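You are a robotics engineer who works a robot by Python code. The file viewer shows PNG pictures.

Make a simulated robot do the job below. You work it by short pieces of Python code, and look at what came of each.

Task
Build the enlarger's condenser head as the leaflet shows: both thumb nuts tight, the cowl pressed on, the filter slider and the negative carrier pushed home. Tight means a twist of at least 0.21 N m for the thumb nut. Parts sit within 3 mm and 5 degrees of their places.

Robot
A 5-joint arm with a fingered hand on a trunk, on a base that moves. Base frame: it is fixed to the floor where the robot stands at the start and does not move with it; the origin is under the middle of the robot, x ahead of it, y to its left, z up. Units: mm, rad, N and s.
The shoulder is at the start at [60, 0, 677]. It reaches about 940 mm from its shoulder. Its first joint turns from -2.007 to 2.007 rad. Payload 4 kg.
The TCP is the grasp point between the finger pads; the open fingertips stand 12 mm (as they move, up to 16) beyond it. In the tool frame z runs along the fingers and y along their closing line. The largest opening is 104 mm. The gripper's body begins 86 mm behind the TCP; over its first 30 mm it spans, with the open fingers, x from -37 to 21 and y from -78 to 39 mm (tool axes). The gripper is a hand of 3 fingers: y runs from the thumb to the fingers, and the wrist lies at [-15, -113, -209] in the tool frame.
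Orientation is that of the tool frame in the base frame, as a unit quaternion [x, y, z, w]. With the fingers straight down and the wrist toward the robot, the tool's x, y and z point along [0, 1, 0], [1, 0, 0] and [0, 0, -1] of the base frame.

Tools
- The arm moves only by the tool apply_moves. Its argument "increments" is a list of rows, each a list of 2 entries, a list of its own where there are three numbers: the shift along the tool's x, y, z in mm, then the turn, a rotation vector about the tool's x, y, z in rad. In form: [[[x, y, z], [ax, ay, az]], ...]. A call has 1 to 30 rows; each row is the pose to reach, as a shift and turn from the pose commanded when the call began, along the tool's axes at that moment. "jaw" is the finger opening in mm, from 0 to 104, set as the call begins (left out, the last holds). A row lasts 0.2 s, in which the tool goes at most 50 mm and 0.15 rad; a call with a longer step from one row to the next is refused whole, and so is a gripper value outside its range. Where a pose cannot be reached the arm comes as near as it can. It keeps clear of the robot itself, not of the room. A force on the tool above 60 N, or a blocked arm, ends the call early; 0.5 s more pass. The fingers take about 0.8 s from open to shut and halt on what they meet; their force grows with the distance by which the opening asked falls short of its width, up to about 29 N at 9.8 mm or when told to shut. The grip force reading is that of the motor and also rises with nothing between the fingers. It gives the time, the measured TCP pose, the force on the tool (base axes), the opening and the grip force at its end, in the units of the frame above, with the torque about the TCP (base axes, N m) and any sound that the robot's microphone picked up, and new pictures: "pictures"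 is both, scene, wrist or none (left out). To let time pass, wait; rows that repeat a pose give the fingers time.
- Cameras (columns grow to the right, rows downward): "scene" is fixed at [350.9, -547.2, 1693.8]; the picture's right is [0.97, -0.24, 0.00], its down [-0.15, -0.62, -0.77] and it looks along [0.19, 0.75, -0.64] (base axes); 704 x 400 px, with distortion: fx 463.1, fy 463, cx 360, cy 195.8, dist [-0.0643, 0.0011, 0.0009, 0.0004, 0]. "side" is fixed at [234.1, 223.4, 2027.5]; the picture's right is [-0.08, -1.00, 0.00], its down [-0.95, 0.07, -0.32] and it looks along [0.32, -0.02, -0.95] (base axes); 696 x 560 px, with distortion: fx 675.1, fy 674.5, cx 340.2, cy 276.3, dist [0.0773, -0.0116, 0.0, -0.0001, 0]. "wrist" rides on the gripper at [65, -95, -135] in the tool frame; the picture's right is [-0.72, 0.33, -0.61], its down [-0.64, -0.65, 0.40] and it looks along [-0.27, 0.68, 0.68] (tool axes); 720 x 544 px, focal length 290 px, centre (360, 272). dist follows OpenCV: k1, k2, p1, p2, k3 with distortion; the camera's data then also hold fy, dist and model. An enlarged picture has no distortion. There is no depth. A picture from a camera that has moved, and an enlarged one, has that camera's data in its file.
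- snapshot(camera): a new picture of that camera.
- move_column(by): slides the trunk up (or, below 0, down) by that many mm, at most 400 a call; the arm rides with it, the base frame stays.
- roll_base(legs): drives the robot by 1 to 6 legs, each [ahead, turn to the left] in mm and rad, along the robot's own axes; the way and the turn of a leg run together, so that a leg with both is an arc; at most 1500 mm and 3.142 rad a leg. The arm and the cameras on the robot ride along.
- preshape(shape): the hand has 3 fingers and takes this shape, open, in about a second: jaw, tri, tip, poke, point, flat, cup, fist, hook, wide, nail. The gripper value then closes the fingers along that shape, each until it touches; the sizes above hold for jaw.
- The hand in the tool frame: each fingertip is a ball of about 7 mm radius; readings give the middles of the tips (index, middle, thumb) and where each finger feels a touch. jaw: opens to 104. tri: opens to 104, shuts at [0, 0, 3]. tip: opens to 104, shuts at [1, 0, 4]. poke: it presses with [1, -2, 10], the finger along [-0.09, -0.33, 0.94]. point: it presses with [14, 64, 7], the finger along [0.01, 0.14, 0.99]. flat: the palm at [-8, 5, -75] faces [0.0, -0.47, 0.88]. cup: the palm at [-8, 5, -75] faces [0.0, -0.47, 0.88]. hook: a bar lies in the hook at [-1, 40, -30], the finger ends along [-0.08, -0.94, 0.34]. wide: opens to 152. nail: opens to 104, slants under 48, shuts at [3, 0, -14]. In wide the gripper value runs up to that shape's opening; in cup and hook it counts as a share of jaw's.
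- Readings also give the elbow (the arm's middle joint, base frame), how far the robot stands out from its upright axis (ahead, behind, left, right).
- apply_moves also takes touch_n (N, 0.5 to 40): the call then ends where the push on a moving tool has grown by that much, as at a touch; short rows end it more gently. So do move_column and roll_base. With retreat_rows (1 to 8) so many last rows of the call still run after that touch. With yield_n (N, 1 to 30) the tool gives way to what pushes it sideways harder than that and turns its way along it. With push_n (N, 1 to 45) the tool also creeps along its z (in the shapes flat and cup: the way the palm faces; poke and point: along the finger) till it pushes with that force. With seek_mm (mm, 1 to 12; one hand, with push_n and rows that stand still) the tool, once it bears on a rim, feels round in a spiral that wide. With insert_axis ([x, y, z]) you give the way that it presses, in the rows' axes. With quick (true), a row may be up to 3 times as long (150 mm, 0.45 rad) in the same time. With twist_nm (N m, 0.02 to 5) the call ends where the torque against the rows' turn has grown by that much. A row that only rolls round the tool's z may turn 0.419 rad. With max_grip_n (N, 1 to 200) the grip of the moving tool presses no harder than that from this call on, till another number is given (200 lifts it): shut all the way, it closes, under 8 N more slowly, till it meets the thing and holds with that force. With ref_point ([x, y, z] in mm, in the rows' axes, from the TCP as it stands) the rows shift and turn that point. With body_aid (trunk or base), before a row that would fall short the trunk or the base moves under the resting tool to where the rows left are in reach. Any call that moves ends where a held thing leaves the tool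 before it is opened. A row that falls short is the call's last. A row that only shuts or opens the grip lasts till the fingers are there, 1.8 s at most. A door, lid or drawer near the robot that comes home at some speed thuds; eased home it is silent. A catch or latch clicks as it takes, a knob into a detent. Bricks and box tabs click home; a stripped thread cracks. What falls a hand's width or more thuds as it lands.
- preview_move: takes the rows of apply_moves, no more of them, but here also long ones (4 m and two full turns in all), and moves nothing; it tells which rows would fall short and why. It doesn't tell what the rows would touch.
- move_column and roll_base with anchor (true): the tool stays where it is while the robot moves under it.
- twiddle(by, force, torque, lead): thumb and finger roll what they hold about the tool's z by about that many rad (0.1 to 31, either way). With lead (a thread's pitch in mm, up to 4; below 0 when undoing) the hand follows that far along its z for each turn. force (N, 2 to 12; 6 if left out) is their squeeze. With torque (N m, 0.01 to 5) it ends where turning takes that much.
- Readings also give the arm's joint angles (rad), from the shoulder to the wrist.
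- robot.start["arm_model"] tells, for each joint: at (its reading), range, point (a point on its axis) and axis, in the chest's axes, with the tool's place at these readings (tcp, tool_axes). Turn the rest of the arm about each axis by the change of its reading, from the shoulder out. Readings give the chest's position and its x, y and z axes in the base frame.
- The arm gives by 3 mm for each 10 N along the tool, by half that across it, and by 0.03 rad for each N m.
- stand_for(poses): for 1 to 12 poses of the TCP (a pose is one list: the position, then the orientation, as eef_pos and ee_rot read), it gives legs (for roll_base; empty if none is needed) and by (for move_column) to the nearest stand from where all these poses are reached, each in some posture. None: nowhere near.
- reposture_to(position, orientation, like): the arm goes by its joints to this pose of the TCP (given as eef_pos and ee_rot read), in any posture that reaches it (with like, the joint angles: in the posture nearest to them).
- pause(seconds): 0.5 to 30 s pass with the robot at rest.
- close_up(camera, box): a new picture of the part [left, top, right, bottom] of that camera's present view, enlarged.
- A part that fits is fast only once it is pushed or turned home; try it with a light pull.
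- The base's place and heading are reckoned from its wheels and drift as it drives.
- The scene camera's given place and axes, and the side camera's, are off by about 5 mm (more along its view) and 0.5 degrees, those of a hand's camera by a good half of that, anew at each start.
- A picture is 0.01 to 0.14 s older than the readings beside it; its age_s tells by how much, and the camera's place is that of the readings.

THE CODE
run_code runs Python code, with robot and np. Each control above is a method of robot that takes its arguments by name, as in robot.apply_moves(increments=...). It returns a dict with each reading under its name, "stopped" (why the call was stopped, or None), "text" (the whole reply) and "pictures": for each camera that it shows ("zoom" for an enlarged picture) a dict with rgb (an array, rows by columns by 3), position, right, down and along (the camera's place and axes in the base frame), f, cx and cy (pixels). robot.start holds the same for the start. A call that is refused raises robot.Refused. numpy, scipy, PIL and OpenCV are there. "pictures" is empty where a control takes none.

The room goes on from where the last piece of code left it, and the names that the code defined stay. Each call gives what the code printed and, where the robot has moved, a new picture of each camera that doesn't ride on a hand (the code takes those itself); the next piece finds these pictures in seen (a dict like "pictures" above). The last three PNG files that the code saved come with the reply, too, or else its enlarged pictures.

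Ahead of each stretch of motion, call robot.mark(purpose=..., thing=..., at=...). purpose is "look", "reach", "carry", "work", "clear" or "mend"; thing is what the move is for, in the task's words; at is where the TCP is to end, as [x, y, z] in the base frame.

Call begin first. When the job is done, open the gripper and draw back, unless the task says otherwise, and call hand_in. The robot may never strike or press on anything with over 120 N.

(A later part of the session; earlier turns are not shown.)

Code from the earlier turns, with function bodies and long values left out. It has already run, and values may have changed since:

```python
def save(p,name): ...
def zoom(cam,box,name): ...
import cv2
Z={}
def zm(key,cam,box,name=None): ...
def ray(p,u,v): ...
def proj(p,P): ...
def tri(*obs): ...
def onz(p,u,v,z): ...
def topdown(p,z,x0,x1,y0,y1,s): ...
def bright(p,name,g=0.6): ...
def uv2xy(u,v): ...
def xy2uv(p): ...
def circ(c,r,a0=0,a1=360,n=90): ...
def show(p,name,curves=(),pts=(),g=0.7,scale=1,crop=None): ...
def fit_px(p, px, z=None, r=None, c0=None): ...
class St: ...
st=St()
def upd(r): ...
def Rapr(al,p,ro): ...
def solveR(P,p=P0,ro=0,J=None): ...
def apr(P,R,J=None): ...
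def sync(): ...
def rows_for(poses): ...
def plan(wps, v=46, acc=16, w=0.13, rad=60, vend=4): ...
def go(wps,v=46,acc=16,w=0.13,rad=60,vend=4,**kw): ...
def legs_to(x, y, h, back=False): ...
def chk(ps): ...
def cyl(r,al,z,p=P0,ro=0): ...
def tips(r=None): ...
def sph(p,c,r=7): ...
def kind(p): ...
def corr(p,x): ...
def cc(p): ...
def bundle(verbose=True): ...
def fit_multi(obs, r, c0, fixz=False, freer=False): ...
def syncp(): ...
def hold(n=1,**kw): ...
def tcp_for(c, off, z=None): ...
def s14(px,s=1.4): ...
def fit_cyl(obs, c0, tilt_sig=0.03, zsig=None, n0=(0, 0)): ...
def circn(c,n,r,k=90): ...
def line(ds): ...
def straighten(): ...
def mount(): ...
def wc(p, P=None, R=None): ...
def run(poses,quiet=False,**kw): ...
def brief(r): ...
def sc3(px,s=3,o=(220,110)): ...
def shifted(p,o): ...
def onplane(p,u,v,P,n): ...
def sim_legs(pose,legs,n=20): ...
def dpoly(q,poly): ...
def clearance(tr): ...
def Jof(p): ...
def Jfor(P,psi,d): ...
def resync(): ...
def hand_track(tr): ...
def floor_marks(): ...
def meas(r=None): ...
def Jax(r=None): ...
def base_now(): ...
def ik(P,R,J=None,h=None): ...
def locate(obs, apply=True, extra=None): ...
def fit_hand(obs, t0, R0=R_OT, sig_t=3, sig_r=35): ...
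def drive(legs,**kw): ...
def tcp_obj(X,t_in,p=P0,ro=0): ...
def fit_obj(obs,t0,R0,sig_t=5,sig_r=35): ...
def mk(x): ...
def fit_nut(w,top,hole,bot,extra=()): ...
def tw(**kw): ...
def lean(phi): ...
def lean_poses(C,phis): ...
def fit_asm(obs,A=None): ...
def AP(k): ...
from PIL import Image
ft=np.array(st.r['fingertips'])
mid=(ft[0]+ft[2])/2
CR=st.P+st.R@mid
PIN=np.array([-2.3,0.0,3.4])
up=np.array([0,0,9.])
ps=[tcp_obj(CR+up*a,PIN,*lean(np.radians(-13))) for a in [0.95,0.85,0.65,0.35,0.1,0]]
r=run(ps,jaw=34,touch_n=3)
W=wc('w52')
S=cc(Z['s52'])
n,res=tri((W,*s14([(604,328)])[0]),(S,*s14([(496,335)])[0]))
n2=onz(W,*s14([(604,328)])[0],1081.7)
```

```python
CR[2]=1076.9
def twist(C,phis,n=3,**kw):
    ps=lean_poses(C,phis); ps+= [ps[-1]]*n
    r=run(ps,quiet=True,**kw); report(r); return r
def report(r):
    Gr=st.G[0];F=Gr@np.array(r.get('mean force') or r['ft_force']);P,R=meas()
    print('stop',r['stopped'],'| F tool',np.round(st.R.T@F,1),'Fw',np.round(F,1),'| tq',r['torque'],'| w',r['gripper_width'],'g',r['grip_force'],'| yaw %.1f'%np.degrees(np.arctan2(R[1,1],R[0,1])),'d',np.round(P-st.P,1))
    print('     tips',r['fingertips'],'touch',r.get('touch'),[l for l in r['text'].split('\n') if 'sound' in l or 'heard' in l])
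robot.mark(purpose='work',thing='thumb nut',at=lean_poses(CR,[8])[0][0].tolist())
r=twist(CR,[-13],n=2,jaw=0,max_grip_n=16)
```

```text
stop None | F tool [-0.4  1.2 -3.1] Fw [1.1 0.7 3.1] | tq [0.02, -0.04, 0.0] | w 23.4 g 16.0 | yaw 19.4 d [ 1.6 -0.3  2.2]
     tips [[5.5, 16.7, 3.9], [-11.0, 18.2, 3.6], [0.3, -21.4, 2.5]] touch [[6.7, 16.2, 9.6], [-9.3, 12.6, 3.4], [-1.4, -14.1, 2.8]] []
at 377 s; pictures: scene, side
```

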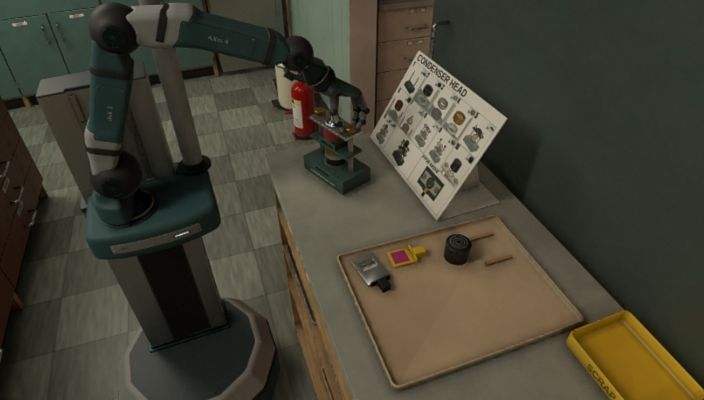

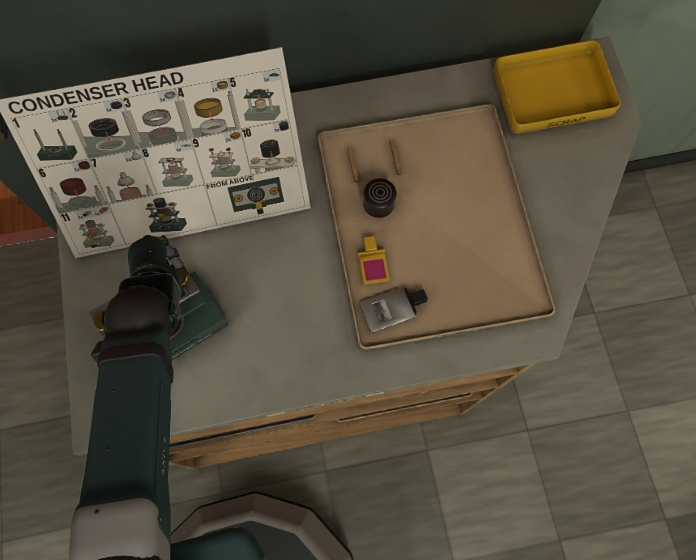

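```python
CR[2]=1077.7
r=twist(CR,[-12,-10,-8,-6,-4.2,-3],n=3)
zm('w53','wrist',[225,255,425,435]);show(wc('w53'),'w53.png',scale=1.4)
```

```text
stop None | F tool [ 4.9  0.4 -1. ] Fw [-0.1  4.9  0.7] | tq [-0.01, -0.09, 0.2] | w 19.2 g 16.1 | yaw 6.0 d [0.3 0.9 0.7]
     tips [[5.6, 11.1, 2.8], [-11.0, 18.2, 3.6], [-1.5, -16.8, 2.0]] touch [[4.9, 10.0, 2.9], [-10.4, 13.6, 3.7], [-2.7, -12.8, 3.0]] []
at 379 s; pictures: scene, side, w53.png
```

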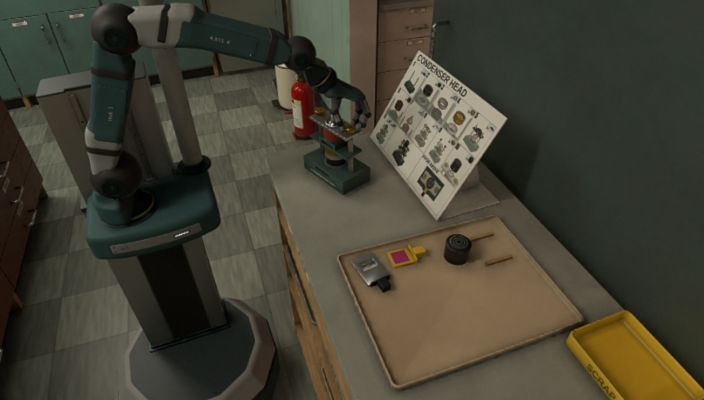

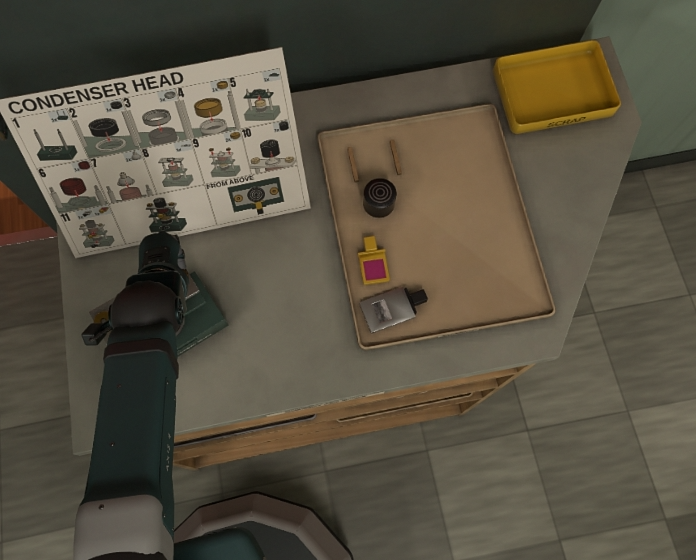

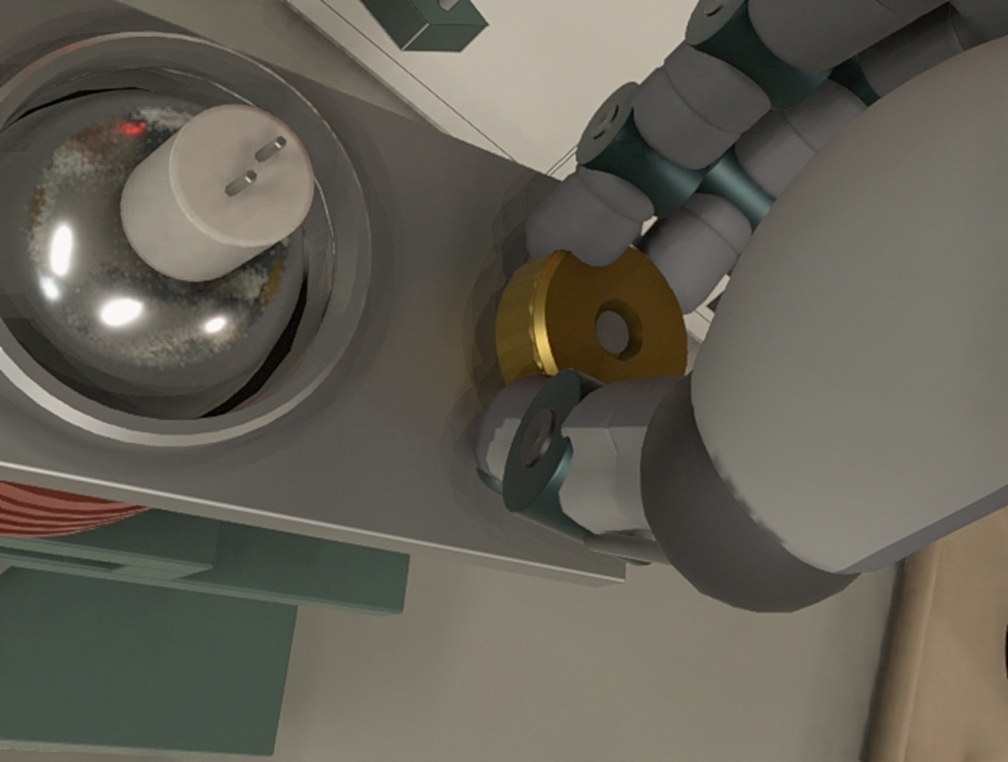

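```python
CR=CR+st.R[:,0]*[1,1,0]*1.0
r=twist(CR,[-2.2,-1,0.2,1],n=3)
zm('w54','wrist',[225,255,425,435]);show(wc('w54'),'w54.png',scale=1.4)
```

```text
stop None | F tool [ 3.8 -0.7 -0.6] Fw [-0.7  3.8  0.6] | tq [-0.02, -0.05, 0.24] | w 19.2 g 16.7 | yaw 0.4 d [ 1.1  1.1 -0.7]
     tips [[6.3, 10.0, 2.8], [-11.0, 18.2, 3.6], [-0.2, -18.0, 3.2]] touch [[5.3, 10.4, 2.9], [-8.7, 13.5, 3.9], [0.2, -12.9, 3.1]] []
at 380 s; pictures: scene, side, w54.png
```

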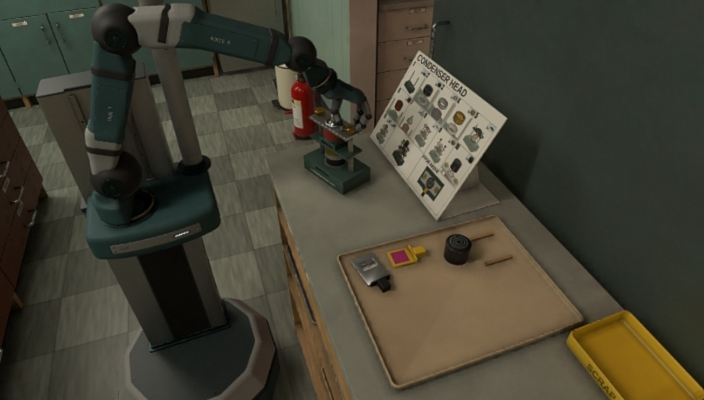

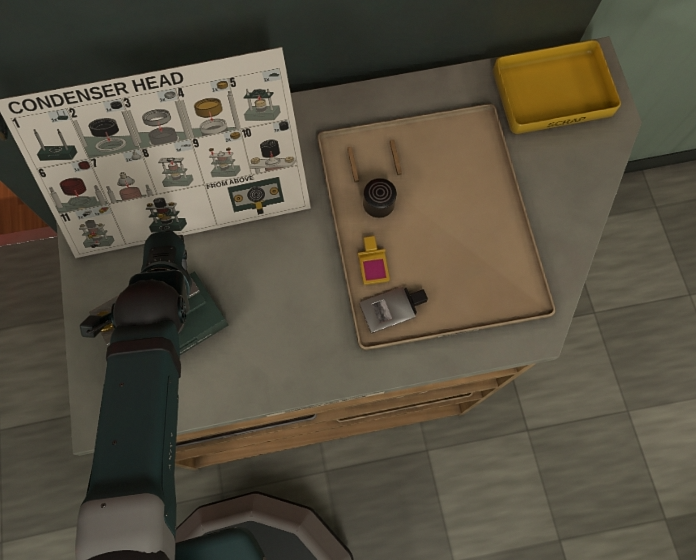

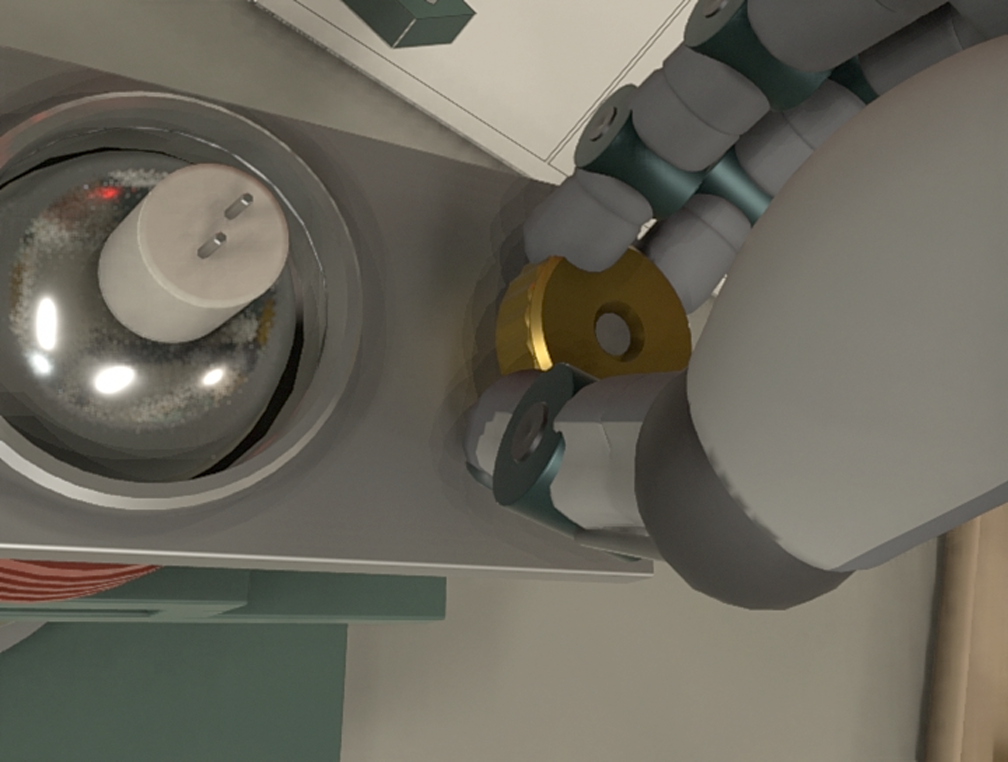

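```python
r=twist(CR,[1.8,3,4.4,5.5],n=3)
zm('w55','wrist',[225,255,425,435]);show(wc('w55'),'w55.png',scale=1.4)
print([robot.snapshot(camera='wrist').get('torque') for i in range(4)])
```

```text
stop None | F tool [6.6 0.7 0.5] Fw [1.4 6.5 0.2] | tq [-0.07, -0.05, 0.12] | w 17.9 g 15.3 | yaw -6.0 d [ 2.   2.1 -0.6]
     tips [[5.6, 9.0, 1.8], [-12.4, 18.1, 4.8], [3.2, -14.5, 1.8]] touch [[5.5, 9.9, 3.2], [-10.3, 14.3, 3.9], [2.1, -9.3, 2.4]] []
[None, None, None, None]
at 382 s; pictures: scene, side, w55.png
```

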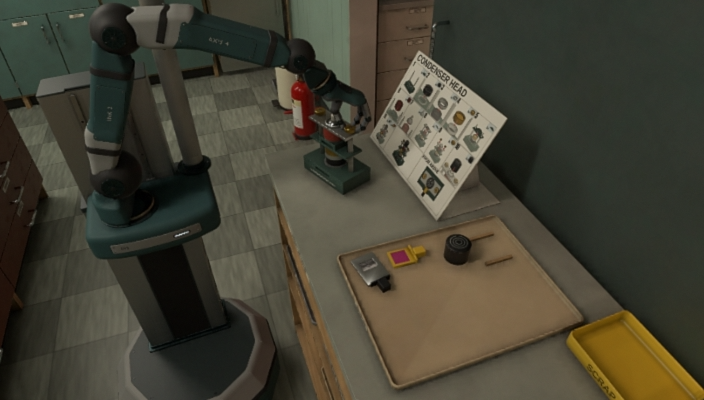

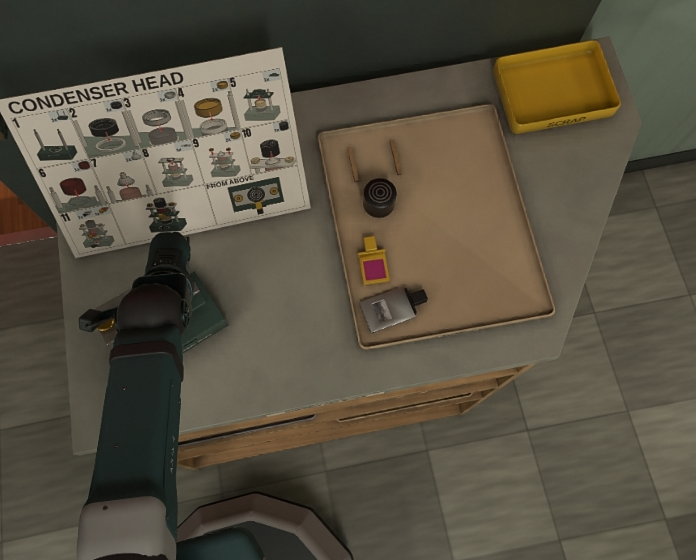

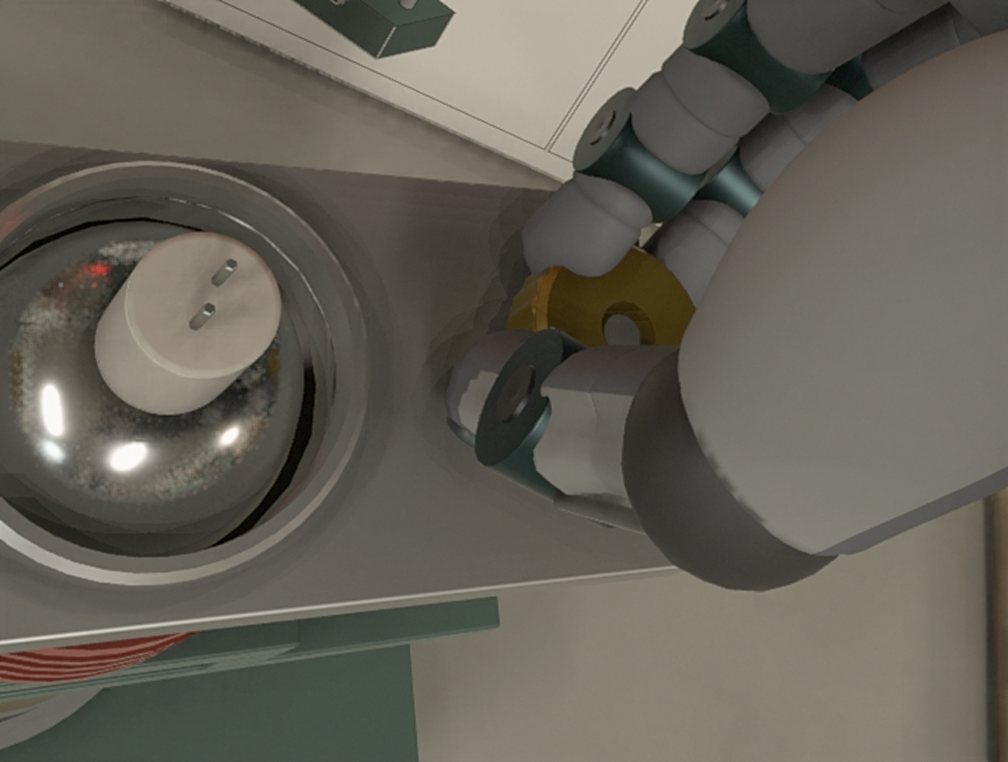

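```python
zm('s55','scene',[285,85,415,200]);S=cc(Z['s55'])
def asm_curves(A=None):
    A0=st.A
    if A: st.A=A
    def seg(a,b): return np.linspace(AP(a),AP(b),25)
    cs=[np.vstack([seg('bFL','bFR'),seg('bFR','bBR'),seg('bFLb','bFRb'),seg('bFR','bFRb')]),np.vstack([seg('tFL','tFR'),seg('tFR','tBR')])]
    st.A=A0;return cs
show(S,'s55.png',curves=asm_curves(),scale=1.4)
zm('s55b','scene',[330,103,370,143]);show(cc(Z['s55b']),'s55b.png',curves=[circ(n,14)],scale=1.4)
W=wc('w55');x=onz(W,*s14([(628,330)])[0],1081.6);print(x,st.R.T@(x-[0,0,4]-st.P))
```

```text
[ 566.8   429.64 1081.6 ] [-6.18  2.84  3.13]
at 382 s; pictures: s55.png, s55b.png
```

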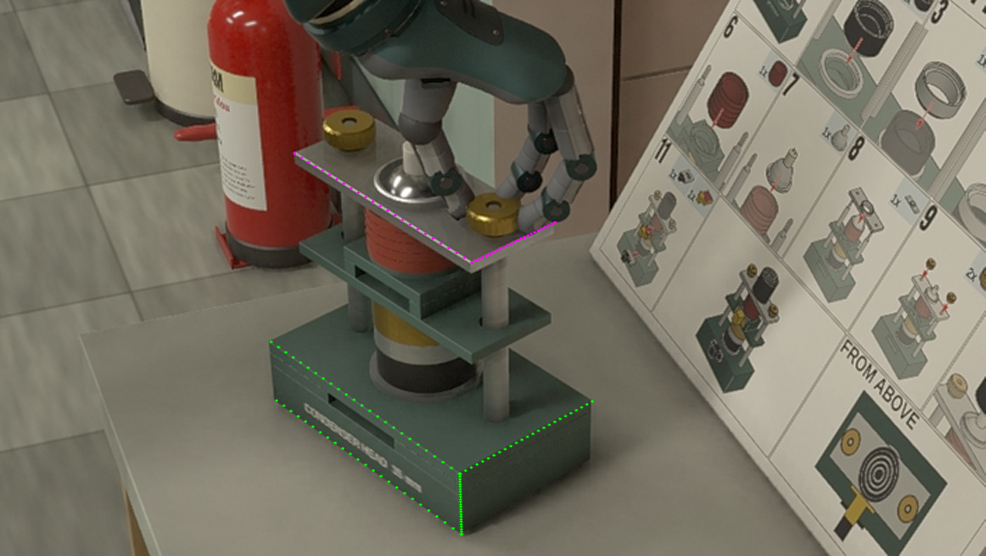

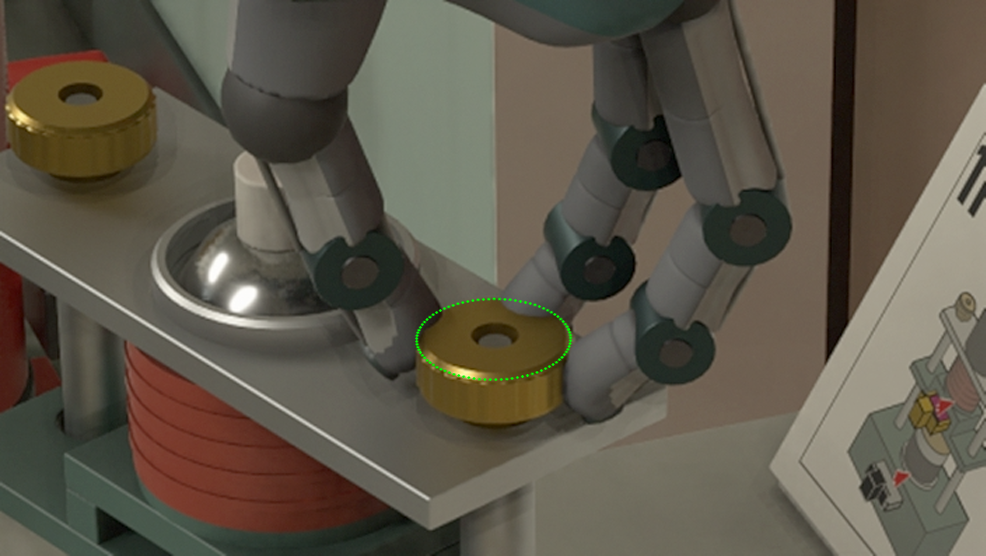

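```python
robot.mark(purpose='work',thing='thumb nut',at=[565,432,1081])
C_old=CR.copy();PIN_old=PIN.copy()
CR=np.array([564.7,432.0,1077.9]);PIN=np.array([2.0,0.0,3.4])
ps=[(st.P,st.R)]*2+[tcp_obj(C_old+(CR-C_old)*b,PIN_old+(PIN-PIN_old)*b,*lean(np.radians(f))) for b,f in [(0.3,4),(0.7,0.5),(1,-4),(1,-7.5),(1,-9)]]
r=run(ps,jaw=37,quiet=True);report(r)
zm('w56','wrist',[225,255,425,435]);show(wc('w56'),'w56.png',pts=[st.P+st.R@[2,1.7,-0.5]],scale=1.4)
```

```text
stop None | F tool [ 0.1 -0.2  0.3] Fw [-0.2  0.  -0.3] | tq [0.0, -0.01, -0.02] | w 38.3 g 0.0 | yaw 13.8 d [ 1.  -0.8 -1.3]
     tips [[5.9, 25.6, 4.1], [-11.3, 26.7, 3.9], [-0.4, -26.3, 3.0]] touch None []
at 385 s; pictures: scene, side, w56.png
```

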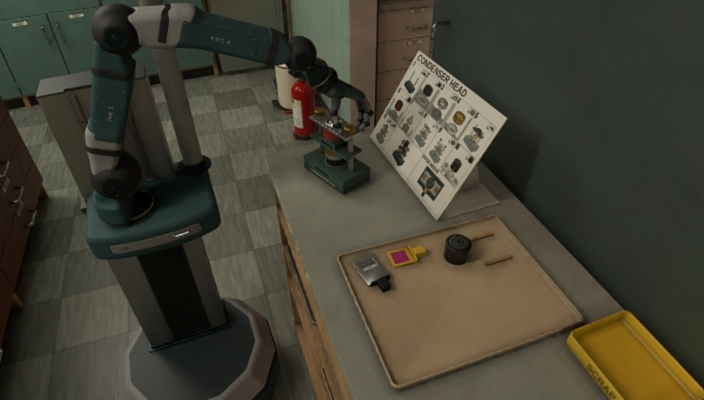

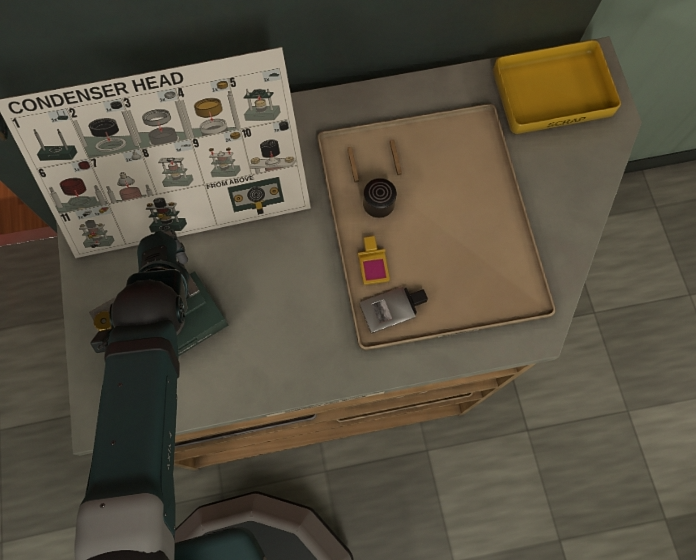

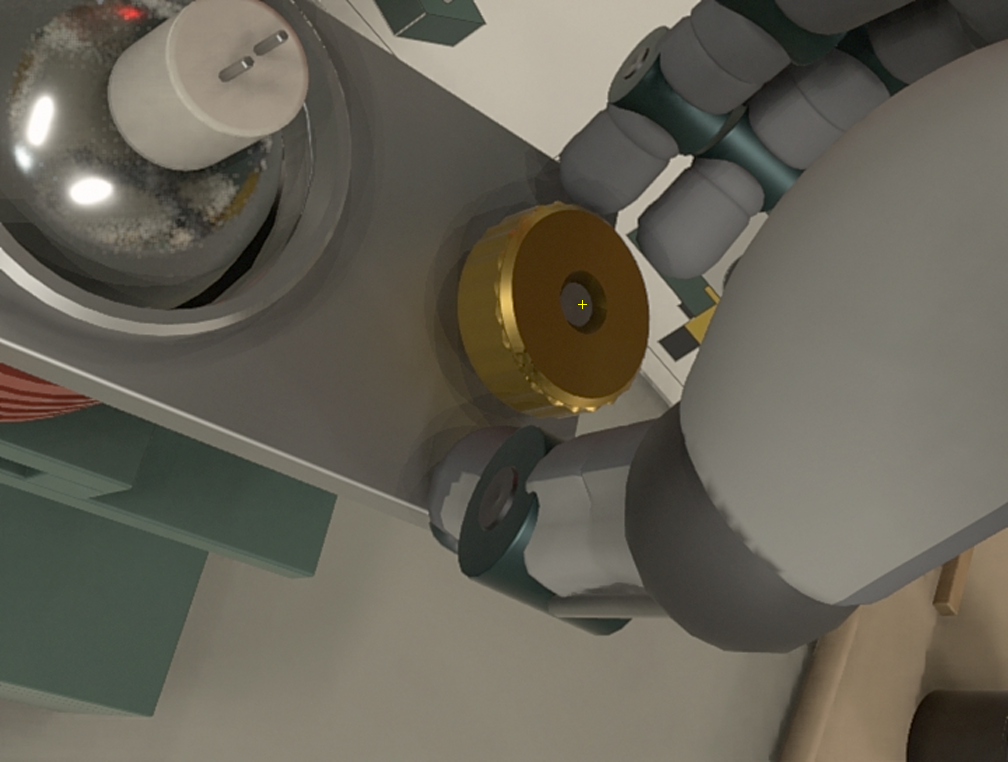

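```python
CR[2]=1078.3
r=twist(CR,[-9],n=2,jaw=0,max_grip_n=19)
F=np.array(r['mean force'])
if np.linalg.norm(F)<4.5:
    r=twist(CR,[-8,-6,-3.8,-1.6,0.4,1.5],n=3)
zm('w57','wrist',[225,255,425,435]);show(wc('w57'),'w57.png',pts=[st.P+st.R@[2,1.7,-0.5]],scale=1.4)
```

```text
stop None | F tool [0.  0.6 0.2] Fw [ 0.6  0.2 -0.2] | tq [-0.02, 0.03, 0.0] | w 20.6 g 6.9 | yaw 13.6 d [ 1.2 -0.8  0. ]
     tips [[5.6, 20.0, 4.3], [-10.9, 15.0, 5.4], [0.0, -20.5, 2.8]] touch [None, [-6.5, 11.4, 4.2], [1.9, -12.8, 3.0]] []
stop None | F tool [-1.2  1.1  0.5] Fw [ 1.1 -1.2 -0.5] | tq [0.0, -0.05, 0.19] | w 18.3 g 18.9 | yaw -1.1 d [ 1.6 -0.1 -0.1]
     tips [[6.7, 16.8, 5.0], [-10.4, 14.0, 2.9], [-3.4, -17.2, 1.4]] touch [[5.1, 14.4, 4.3], [-7.7, 10.0, 2.8], [-0.4, -12.5, 2.8]] []
at 388 s; pictures: scene, side, w57.png
```

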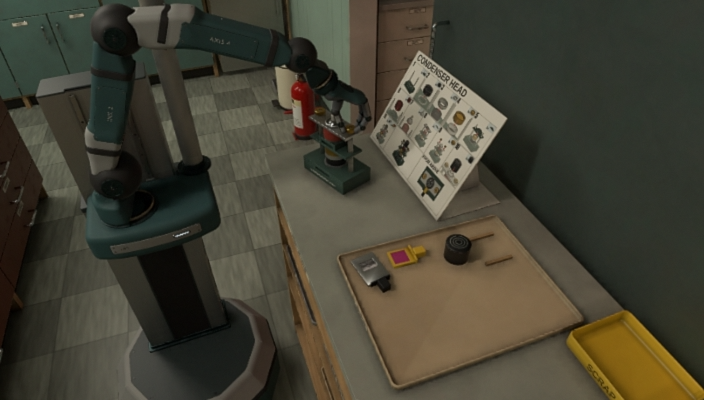

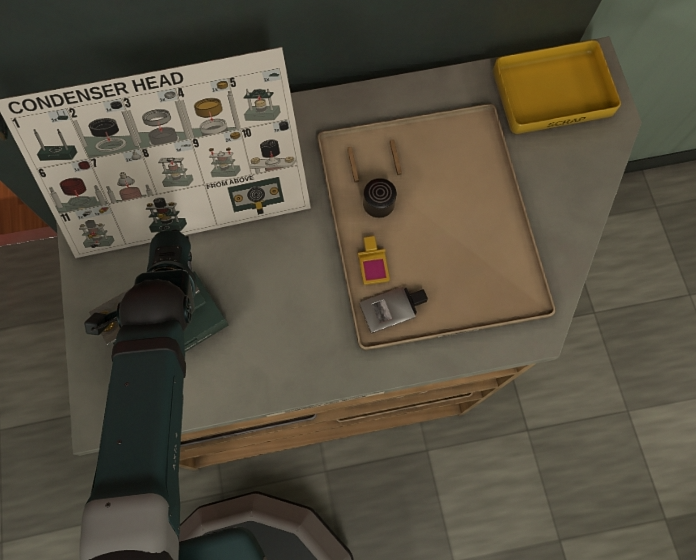

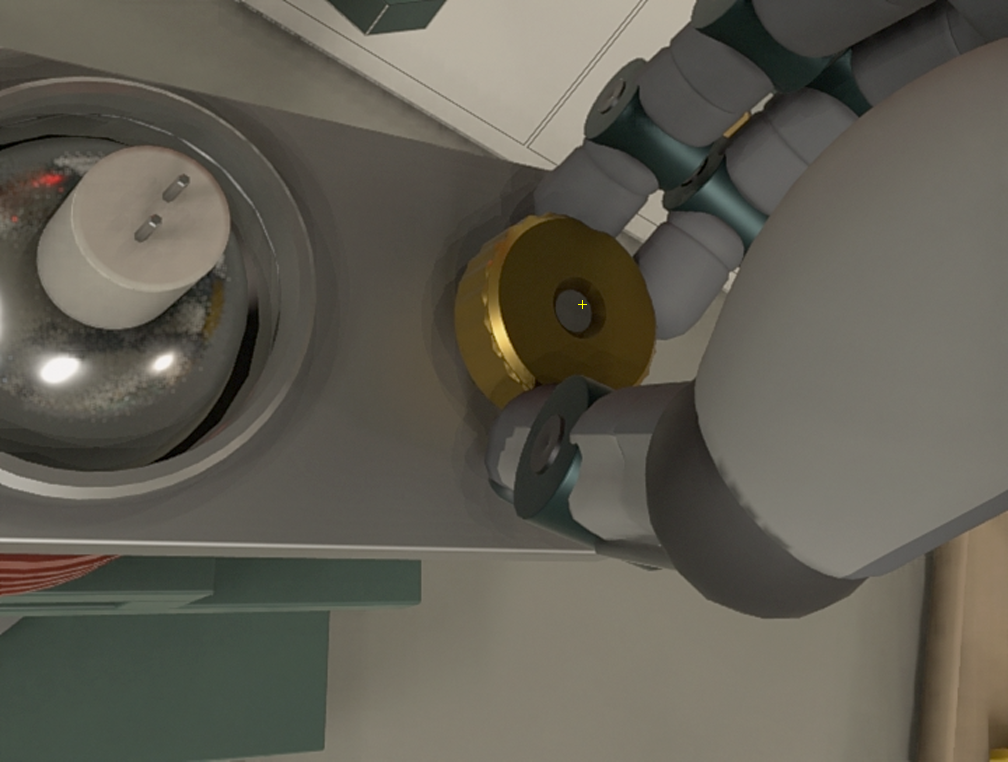

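```python
r=twist(CR,[2.5,4.3,6.2,7.5],n=3)
zm('w58','wrist',[225,255,425,435]);show(wc('w58'),'w58.png',pts=[st.P+st.R@[2,1.7,-0.5]],scale=1.4)
```

```text
stop None | F tool [-3.1  0.8 -0.2] Fw [ 0.3 -3.2 -0.2] | tq [-0.01, -0.04, 0.13] | w 18.3 g 18.5 | yaw -9.4 d [ 0.4  0.  -0.1]
     tips [[5.5, 18.1, 4.6], [-12.3, 11.6, 2.9], [1.2, -18.4, 2.0]] touch [[5.8, 14.1, 4.2], [-7.5, 8.7, 4.5], [2.4, -13.6, 2.4]] []
at 389 s; pictures: scene, side, w58.png
```

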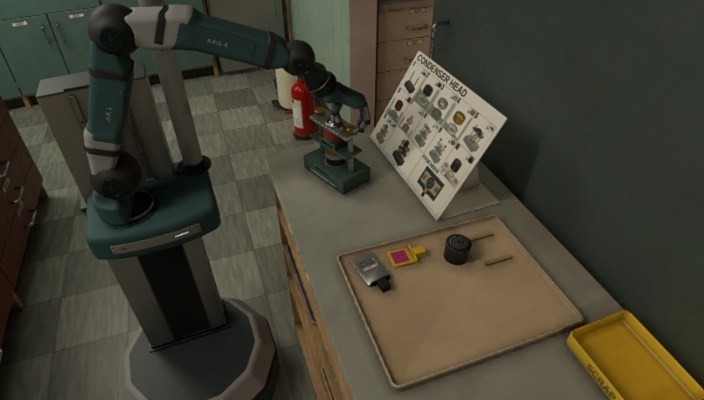

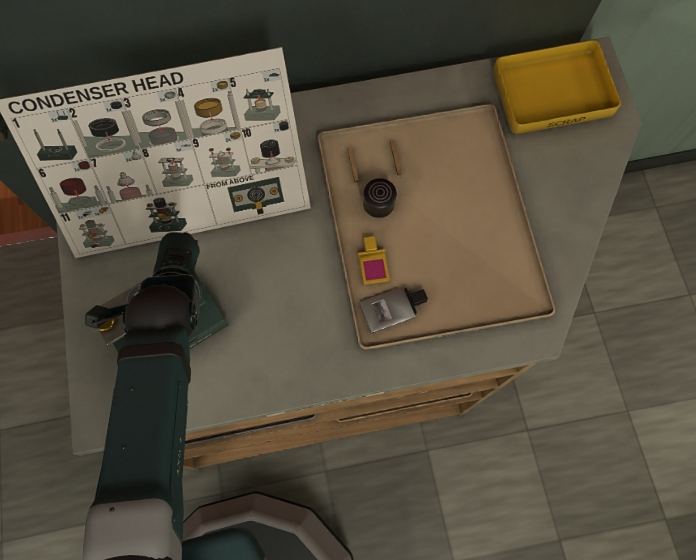

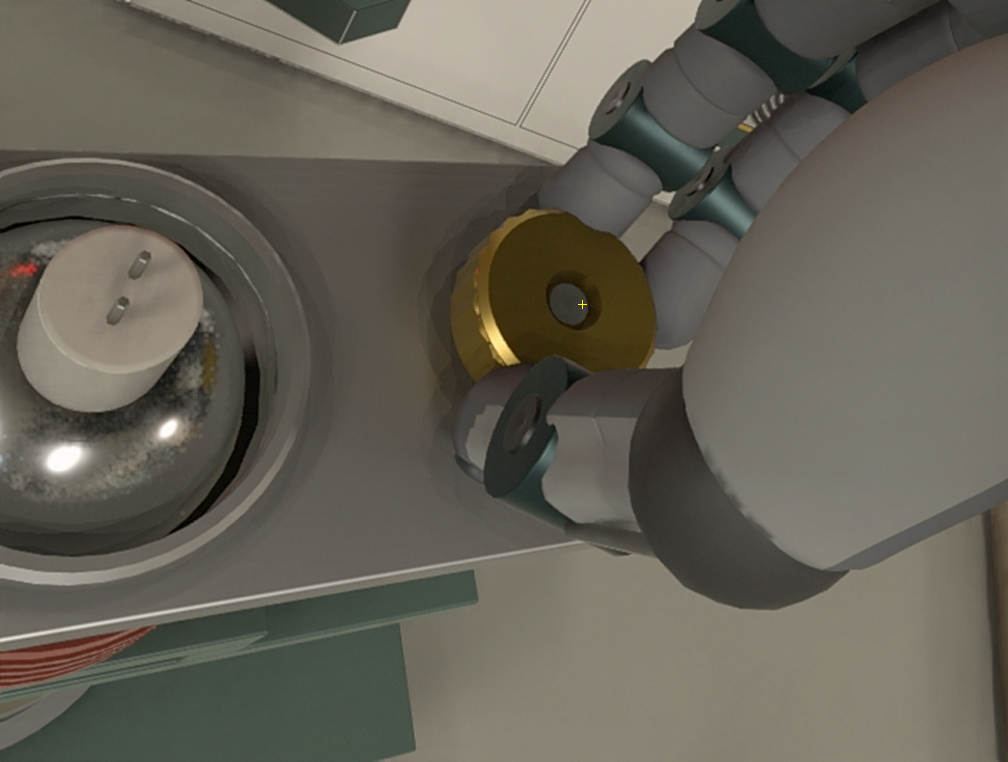

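```python
zm('s58','scene',[330,103,370,143])
def unwrap(q,c,r,zs,ang):
    im=np.asarray(q['rgb']).astype(np.float32)
    A,Zs=np.meshgrid(np.radians(ang),zs)
    P=np.stack([c[0]+r*np.cos(A),c[1]+r*np.sin(A),Zs],-1).reshape(-1,3)
    uv=proj(q,P).reshape(A.shape+(2,)).astype(np.float32)
    return cv2.remap(im,uv[...,0],uv[...,1],cv2.INTER_CUBIC)
ang=np.arange(-170,-30,0.15);zs=np.arange(1083,1071,-0.08)
ims=[unwrap(cc(Z[k]),n,14,zs,ang) for k in ['s51','s52','s55b','s58']]
out=np.vstack(ims);out=np.clip(255*(np.clip(out,0,255)/200)**0.6,0,255).astype(np.uint8);Image.fromarray(out).save('unw.png');print(out.shape)
```

```text
(600, 934, 3)
at 389 s; pictures: unw.png
```

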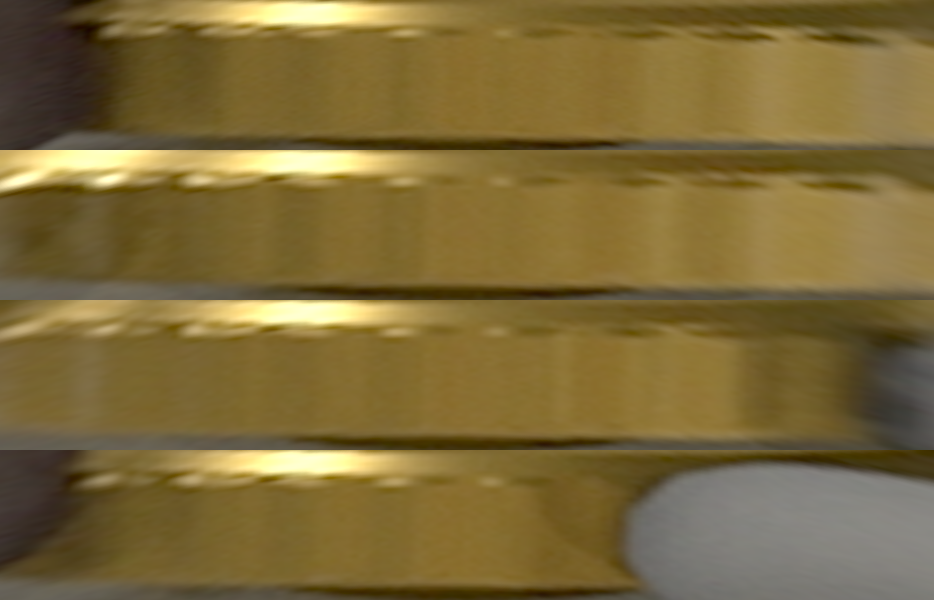

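```python
zm('w58b','wrist',[315,305,365,355])
def enh(k,crop=None,s=1):
    im=np.asarray(Z[k]['rgb']).astype(np.float32)
    if crop: im=im[crop[1]:crop[3],crop[0]:crop[2]]
    im=cv2.resize(im,None,fx=s,fy=s,interpolation=cv2.INTER_CUBIC)
    g=im[...,0]+im[...,1];g1=cv2.GaussianBlur(g,(0,0),1.5*s);g2=cv2.GaussianBlur(g,(0,0),10*s)
    return np.clip(128+(g1/g2-1)*1200,0,255).astype(np.uint8)
a=[enh('w52',[340,150,500,320],2.2),enh('w56',[330,135,490,305],2.2),enh('w58',[320,135,480,305],2.2)]
Image.fromarray(np.hstack(a)).save('tops.png')
show(Z['w58b'],'w58b.png',scale=1.3)
```

```text
at 389 s; pictures: tops.png, w58b.png
```

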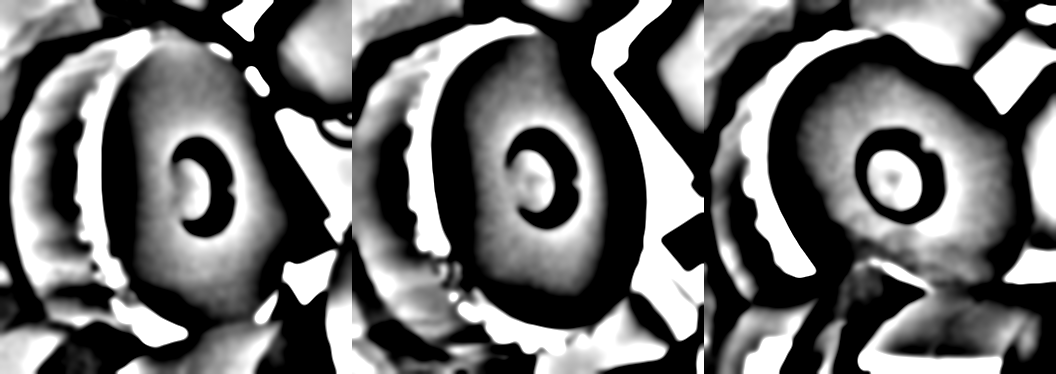

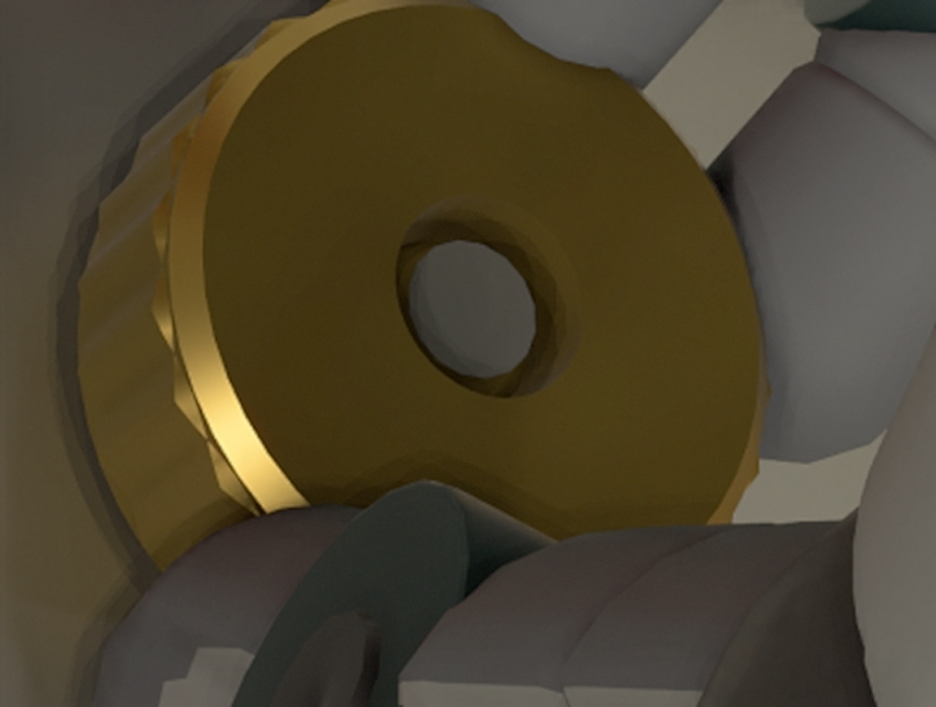

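```python
C_old=CR.copy();PIN_old=PIN.copy()
CR=np.array([565.2,432.2,1078.3]);PIN=np.array([0.7,0.0,3.4])
ps=[(st.P,st.R)]*2+[tcp_obj(C_old+(CR-C_old)*b,PIN_old+(PIN-PIN_old)*b,*lean(np.radians(f))) for b,f in [(0.3,6),(0.7,2.5),(1,-2.5),(1,-6.5),(1,-8)]]
r=run(ps,jaw=33,quiet=True);report(r)
r=twist(CR,[-8],n=4,jaw=0,max_grip_n=25)
F=np.array(r['mean force'])
if np.linalg.norm(F)<4.5:
    r=twist(CR,[-7,-5,-3,-1,0.8,2],n=3)
zm('w59','wrist',[225,255,425,435]);show(wc('w59'),'w59.png',pts=[st.P+st.R@[0.7,1.7,-0.5]],scale=1.4)
```

```text
Traceback (most recent call last):
  File "code122", line 5, in <module>
    r=run(ps,jaw=33,quiet=True);report(r)
  File "code35", line 18, in run
    r=upd(robot.apply_moves(increments=rows_for(poses),**kw))
          ~~~~~~~~~~~~~~~~~^^^^^^^^^^^^^^^^^^^^^^^^^^^^^^^^^
Refused: row 5 steps farther than a row can; nothing moved
at 389 s; pictures: scene, side
```

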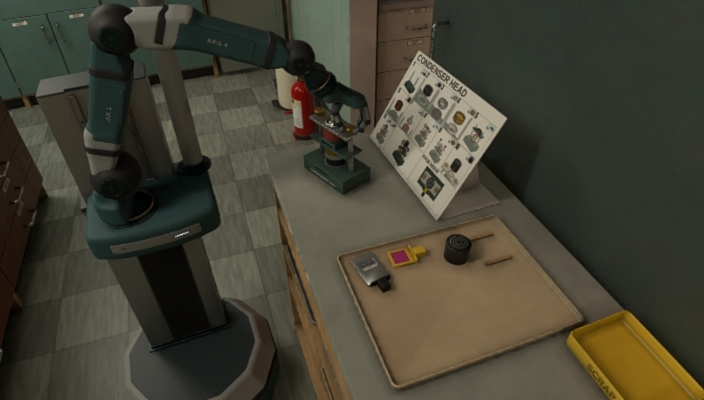

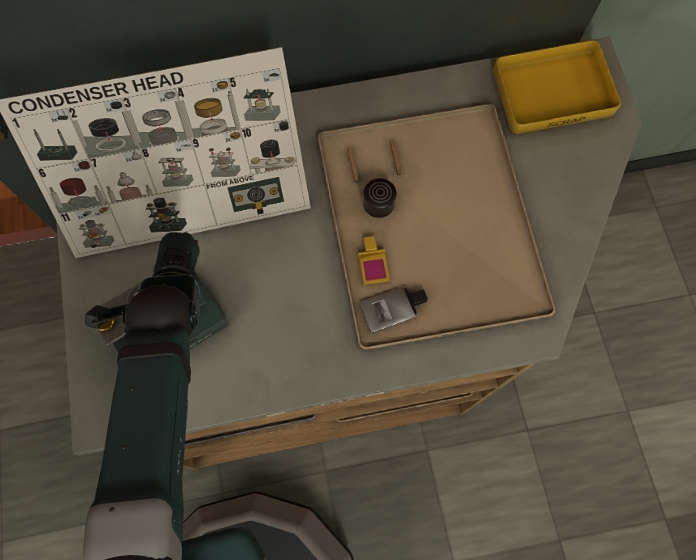

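```python
ps=[(st.P,st.R)]*2+[tcp_obj(C_old+(CR-C_old)*b,PIN_old+(PIN-PIN_old)*b,*lean(np.radians(f))) for b,f in [(0.3,5.8),(0.7,2.2),(1,-2.2),(1,-6.2),(1,-8)]]
r=run(ps,jaw=33,quiet=True);report(r)
r=twist(CR,[-8],n=4,jaw=0,max_grip_n=25)
F=np.array(r['mean force'])
if np.linalg.norm(F)<4.5:
    r=twist(CR,[-7,-5,-3,-1,0.8,2],n=3)
zm('w59','wrist',[225,255,425,435]);show(wc('w59'),'w59.png',pts=[st.P+st.R@[0.7,1.7,-0.5]],scale=1.4)
```

```text
stop None | F tool [-0.5  0.6 -0.4] Fw [ 0.7 -0.3  0.5] | tq [0.04, -0.03, -0.02] | w 33.8 g 0.1 | yaw 12.4 d [ 1.  -0.2  0.1]
     tips [[6.0, 24.8, 3.8], [-10.4, 23.3, 3.8], [0.7, -24.7, 3.0]] touch None []
stop None | F tool [-1.3 -0.5 -0. ] Fw [-0.2 -1.4  0.2] | tq [0.01, -0.01, 0.0] | w 20.1 g 21.9 | yaw 12.4 d [ 1.3 -0.5 -0.3]
     tips [[6.4, 17.1, 3.5], [-10.6, 14.3, 2.7], [-0.9, -17.8, 2.8]] touch [[5.5, 12.7, 3.3], [-8.6, 10.9, 3.0], [0.4, -12.6, 2.0]] []
stop None | F tool [ 1.8  0.5 -0.5] Fw [0.6 1.8 0.5] | tq [-0.03, -0.02, 0.17] | w 18.2 g 25.0 | yaw -1.5 d [ 1.1  0.6 -0.1]
     tips [[7.2, 17.2, 2.3], [-11.5, 14.7, 2.8], [-2.1, -17.3, 3.2]] touch [[4.6, 12.9, 2.9], [-9.4, 11.3, 4.0], [-2.6, -13.1, 3.3]] []
at 396 s; pictures: scene, side, w59.png
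```

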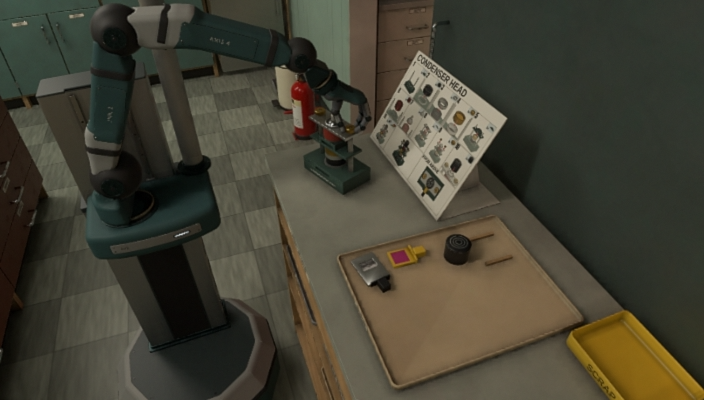

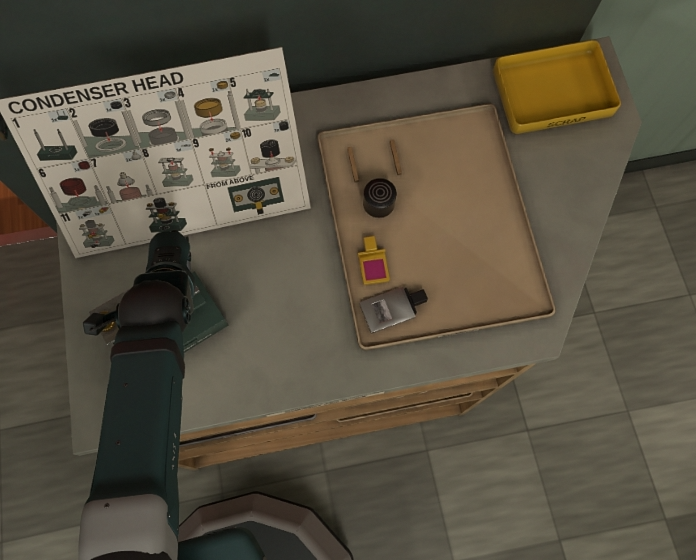

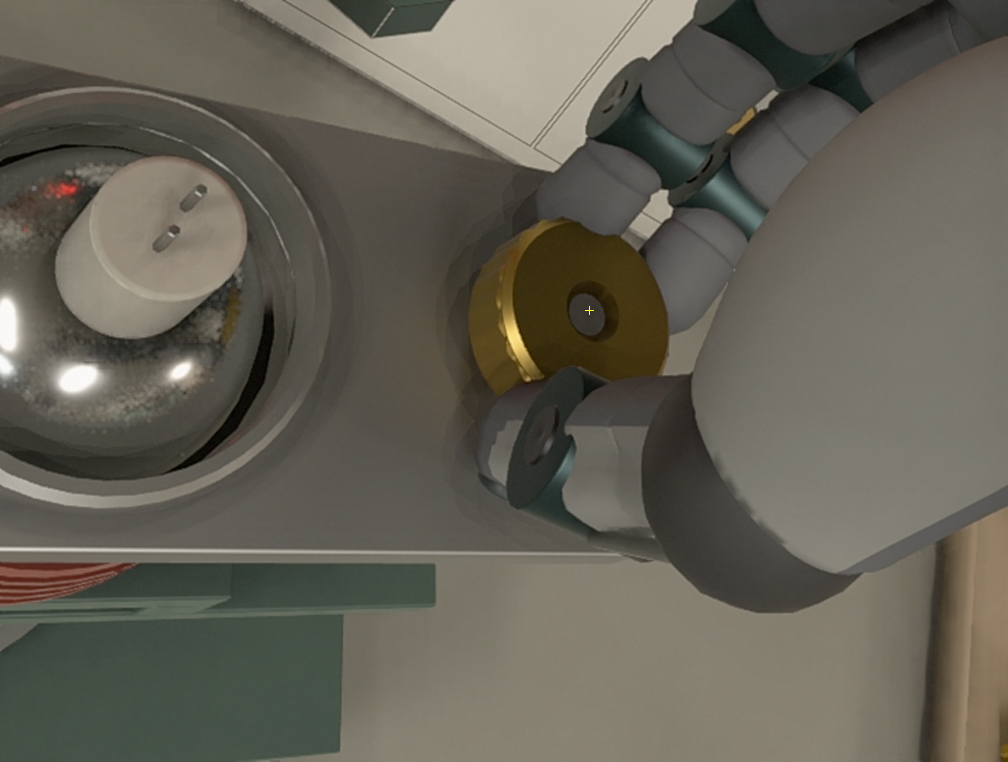

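```python
def knurl(keys,c=None,name='unw.png',a0=-170,a1=-30):
    c=n if c is None else c
    ang=np.arange(a0,a1,0.15);zs=np.arange(c[2]+1.6,c[2]-7,-0.08)
    out=np.vstack([unwrap(cc(Z[k]),c,14,zs,ang) for k in keys]);out=np.clip(255*(np.clip(out,0,255)/200)**0.6,0,255).astype(np.uint8);Image.fromarray(out).save(name)
zm('s59','scene',[330,103,370,143])
r=twist(CR,[3,4.3,5],n=2)
zm('s60','scene',[330,103,370,143])
knurl(['s52','s55b','s58','s59','s60'])
```

```text
stop None | F tool [ 2.3 -2.1 -0.2] Fw [-1.8  2.5  0.4] | tq [-0.06, 0.02, 0.26] | w 18.3 g 24.6 | yaw -5.7 d [-0.4  2.   1.3]
     tips [[7.1, 16.1, 2.8], [-11.5, 14.7, 2.8], [-1.1, -18.2, 3.5]] touch [[5.6, 12.2, 2.9], [-8.9, 10.2, 4.1], [-1.3, -13.1, 2.8]] []
at 397 s; pictures: scene, side, unw.png
```

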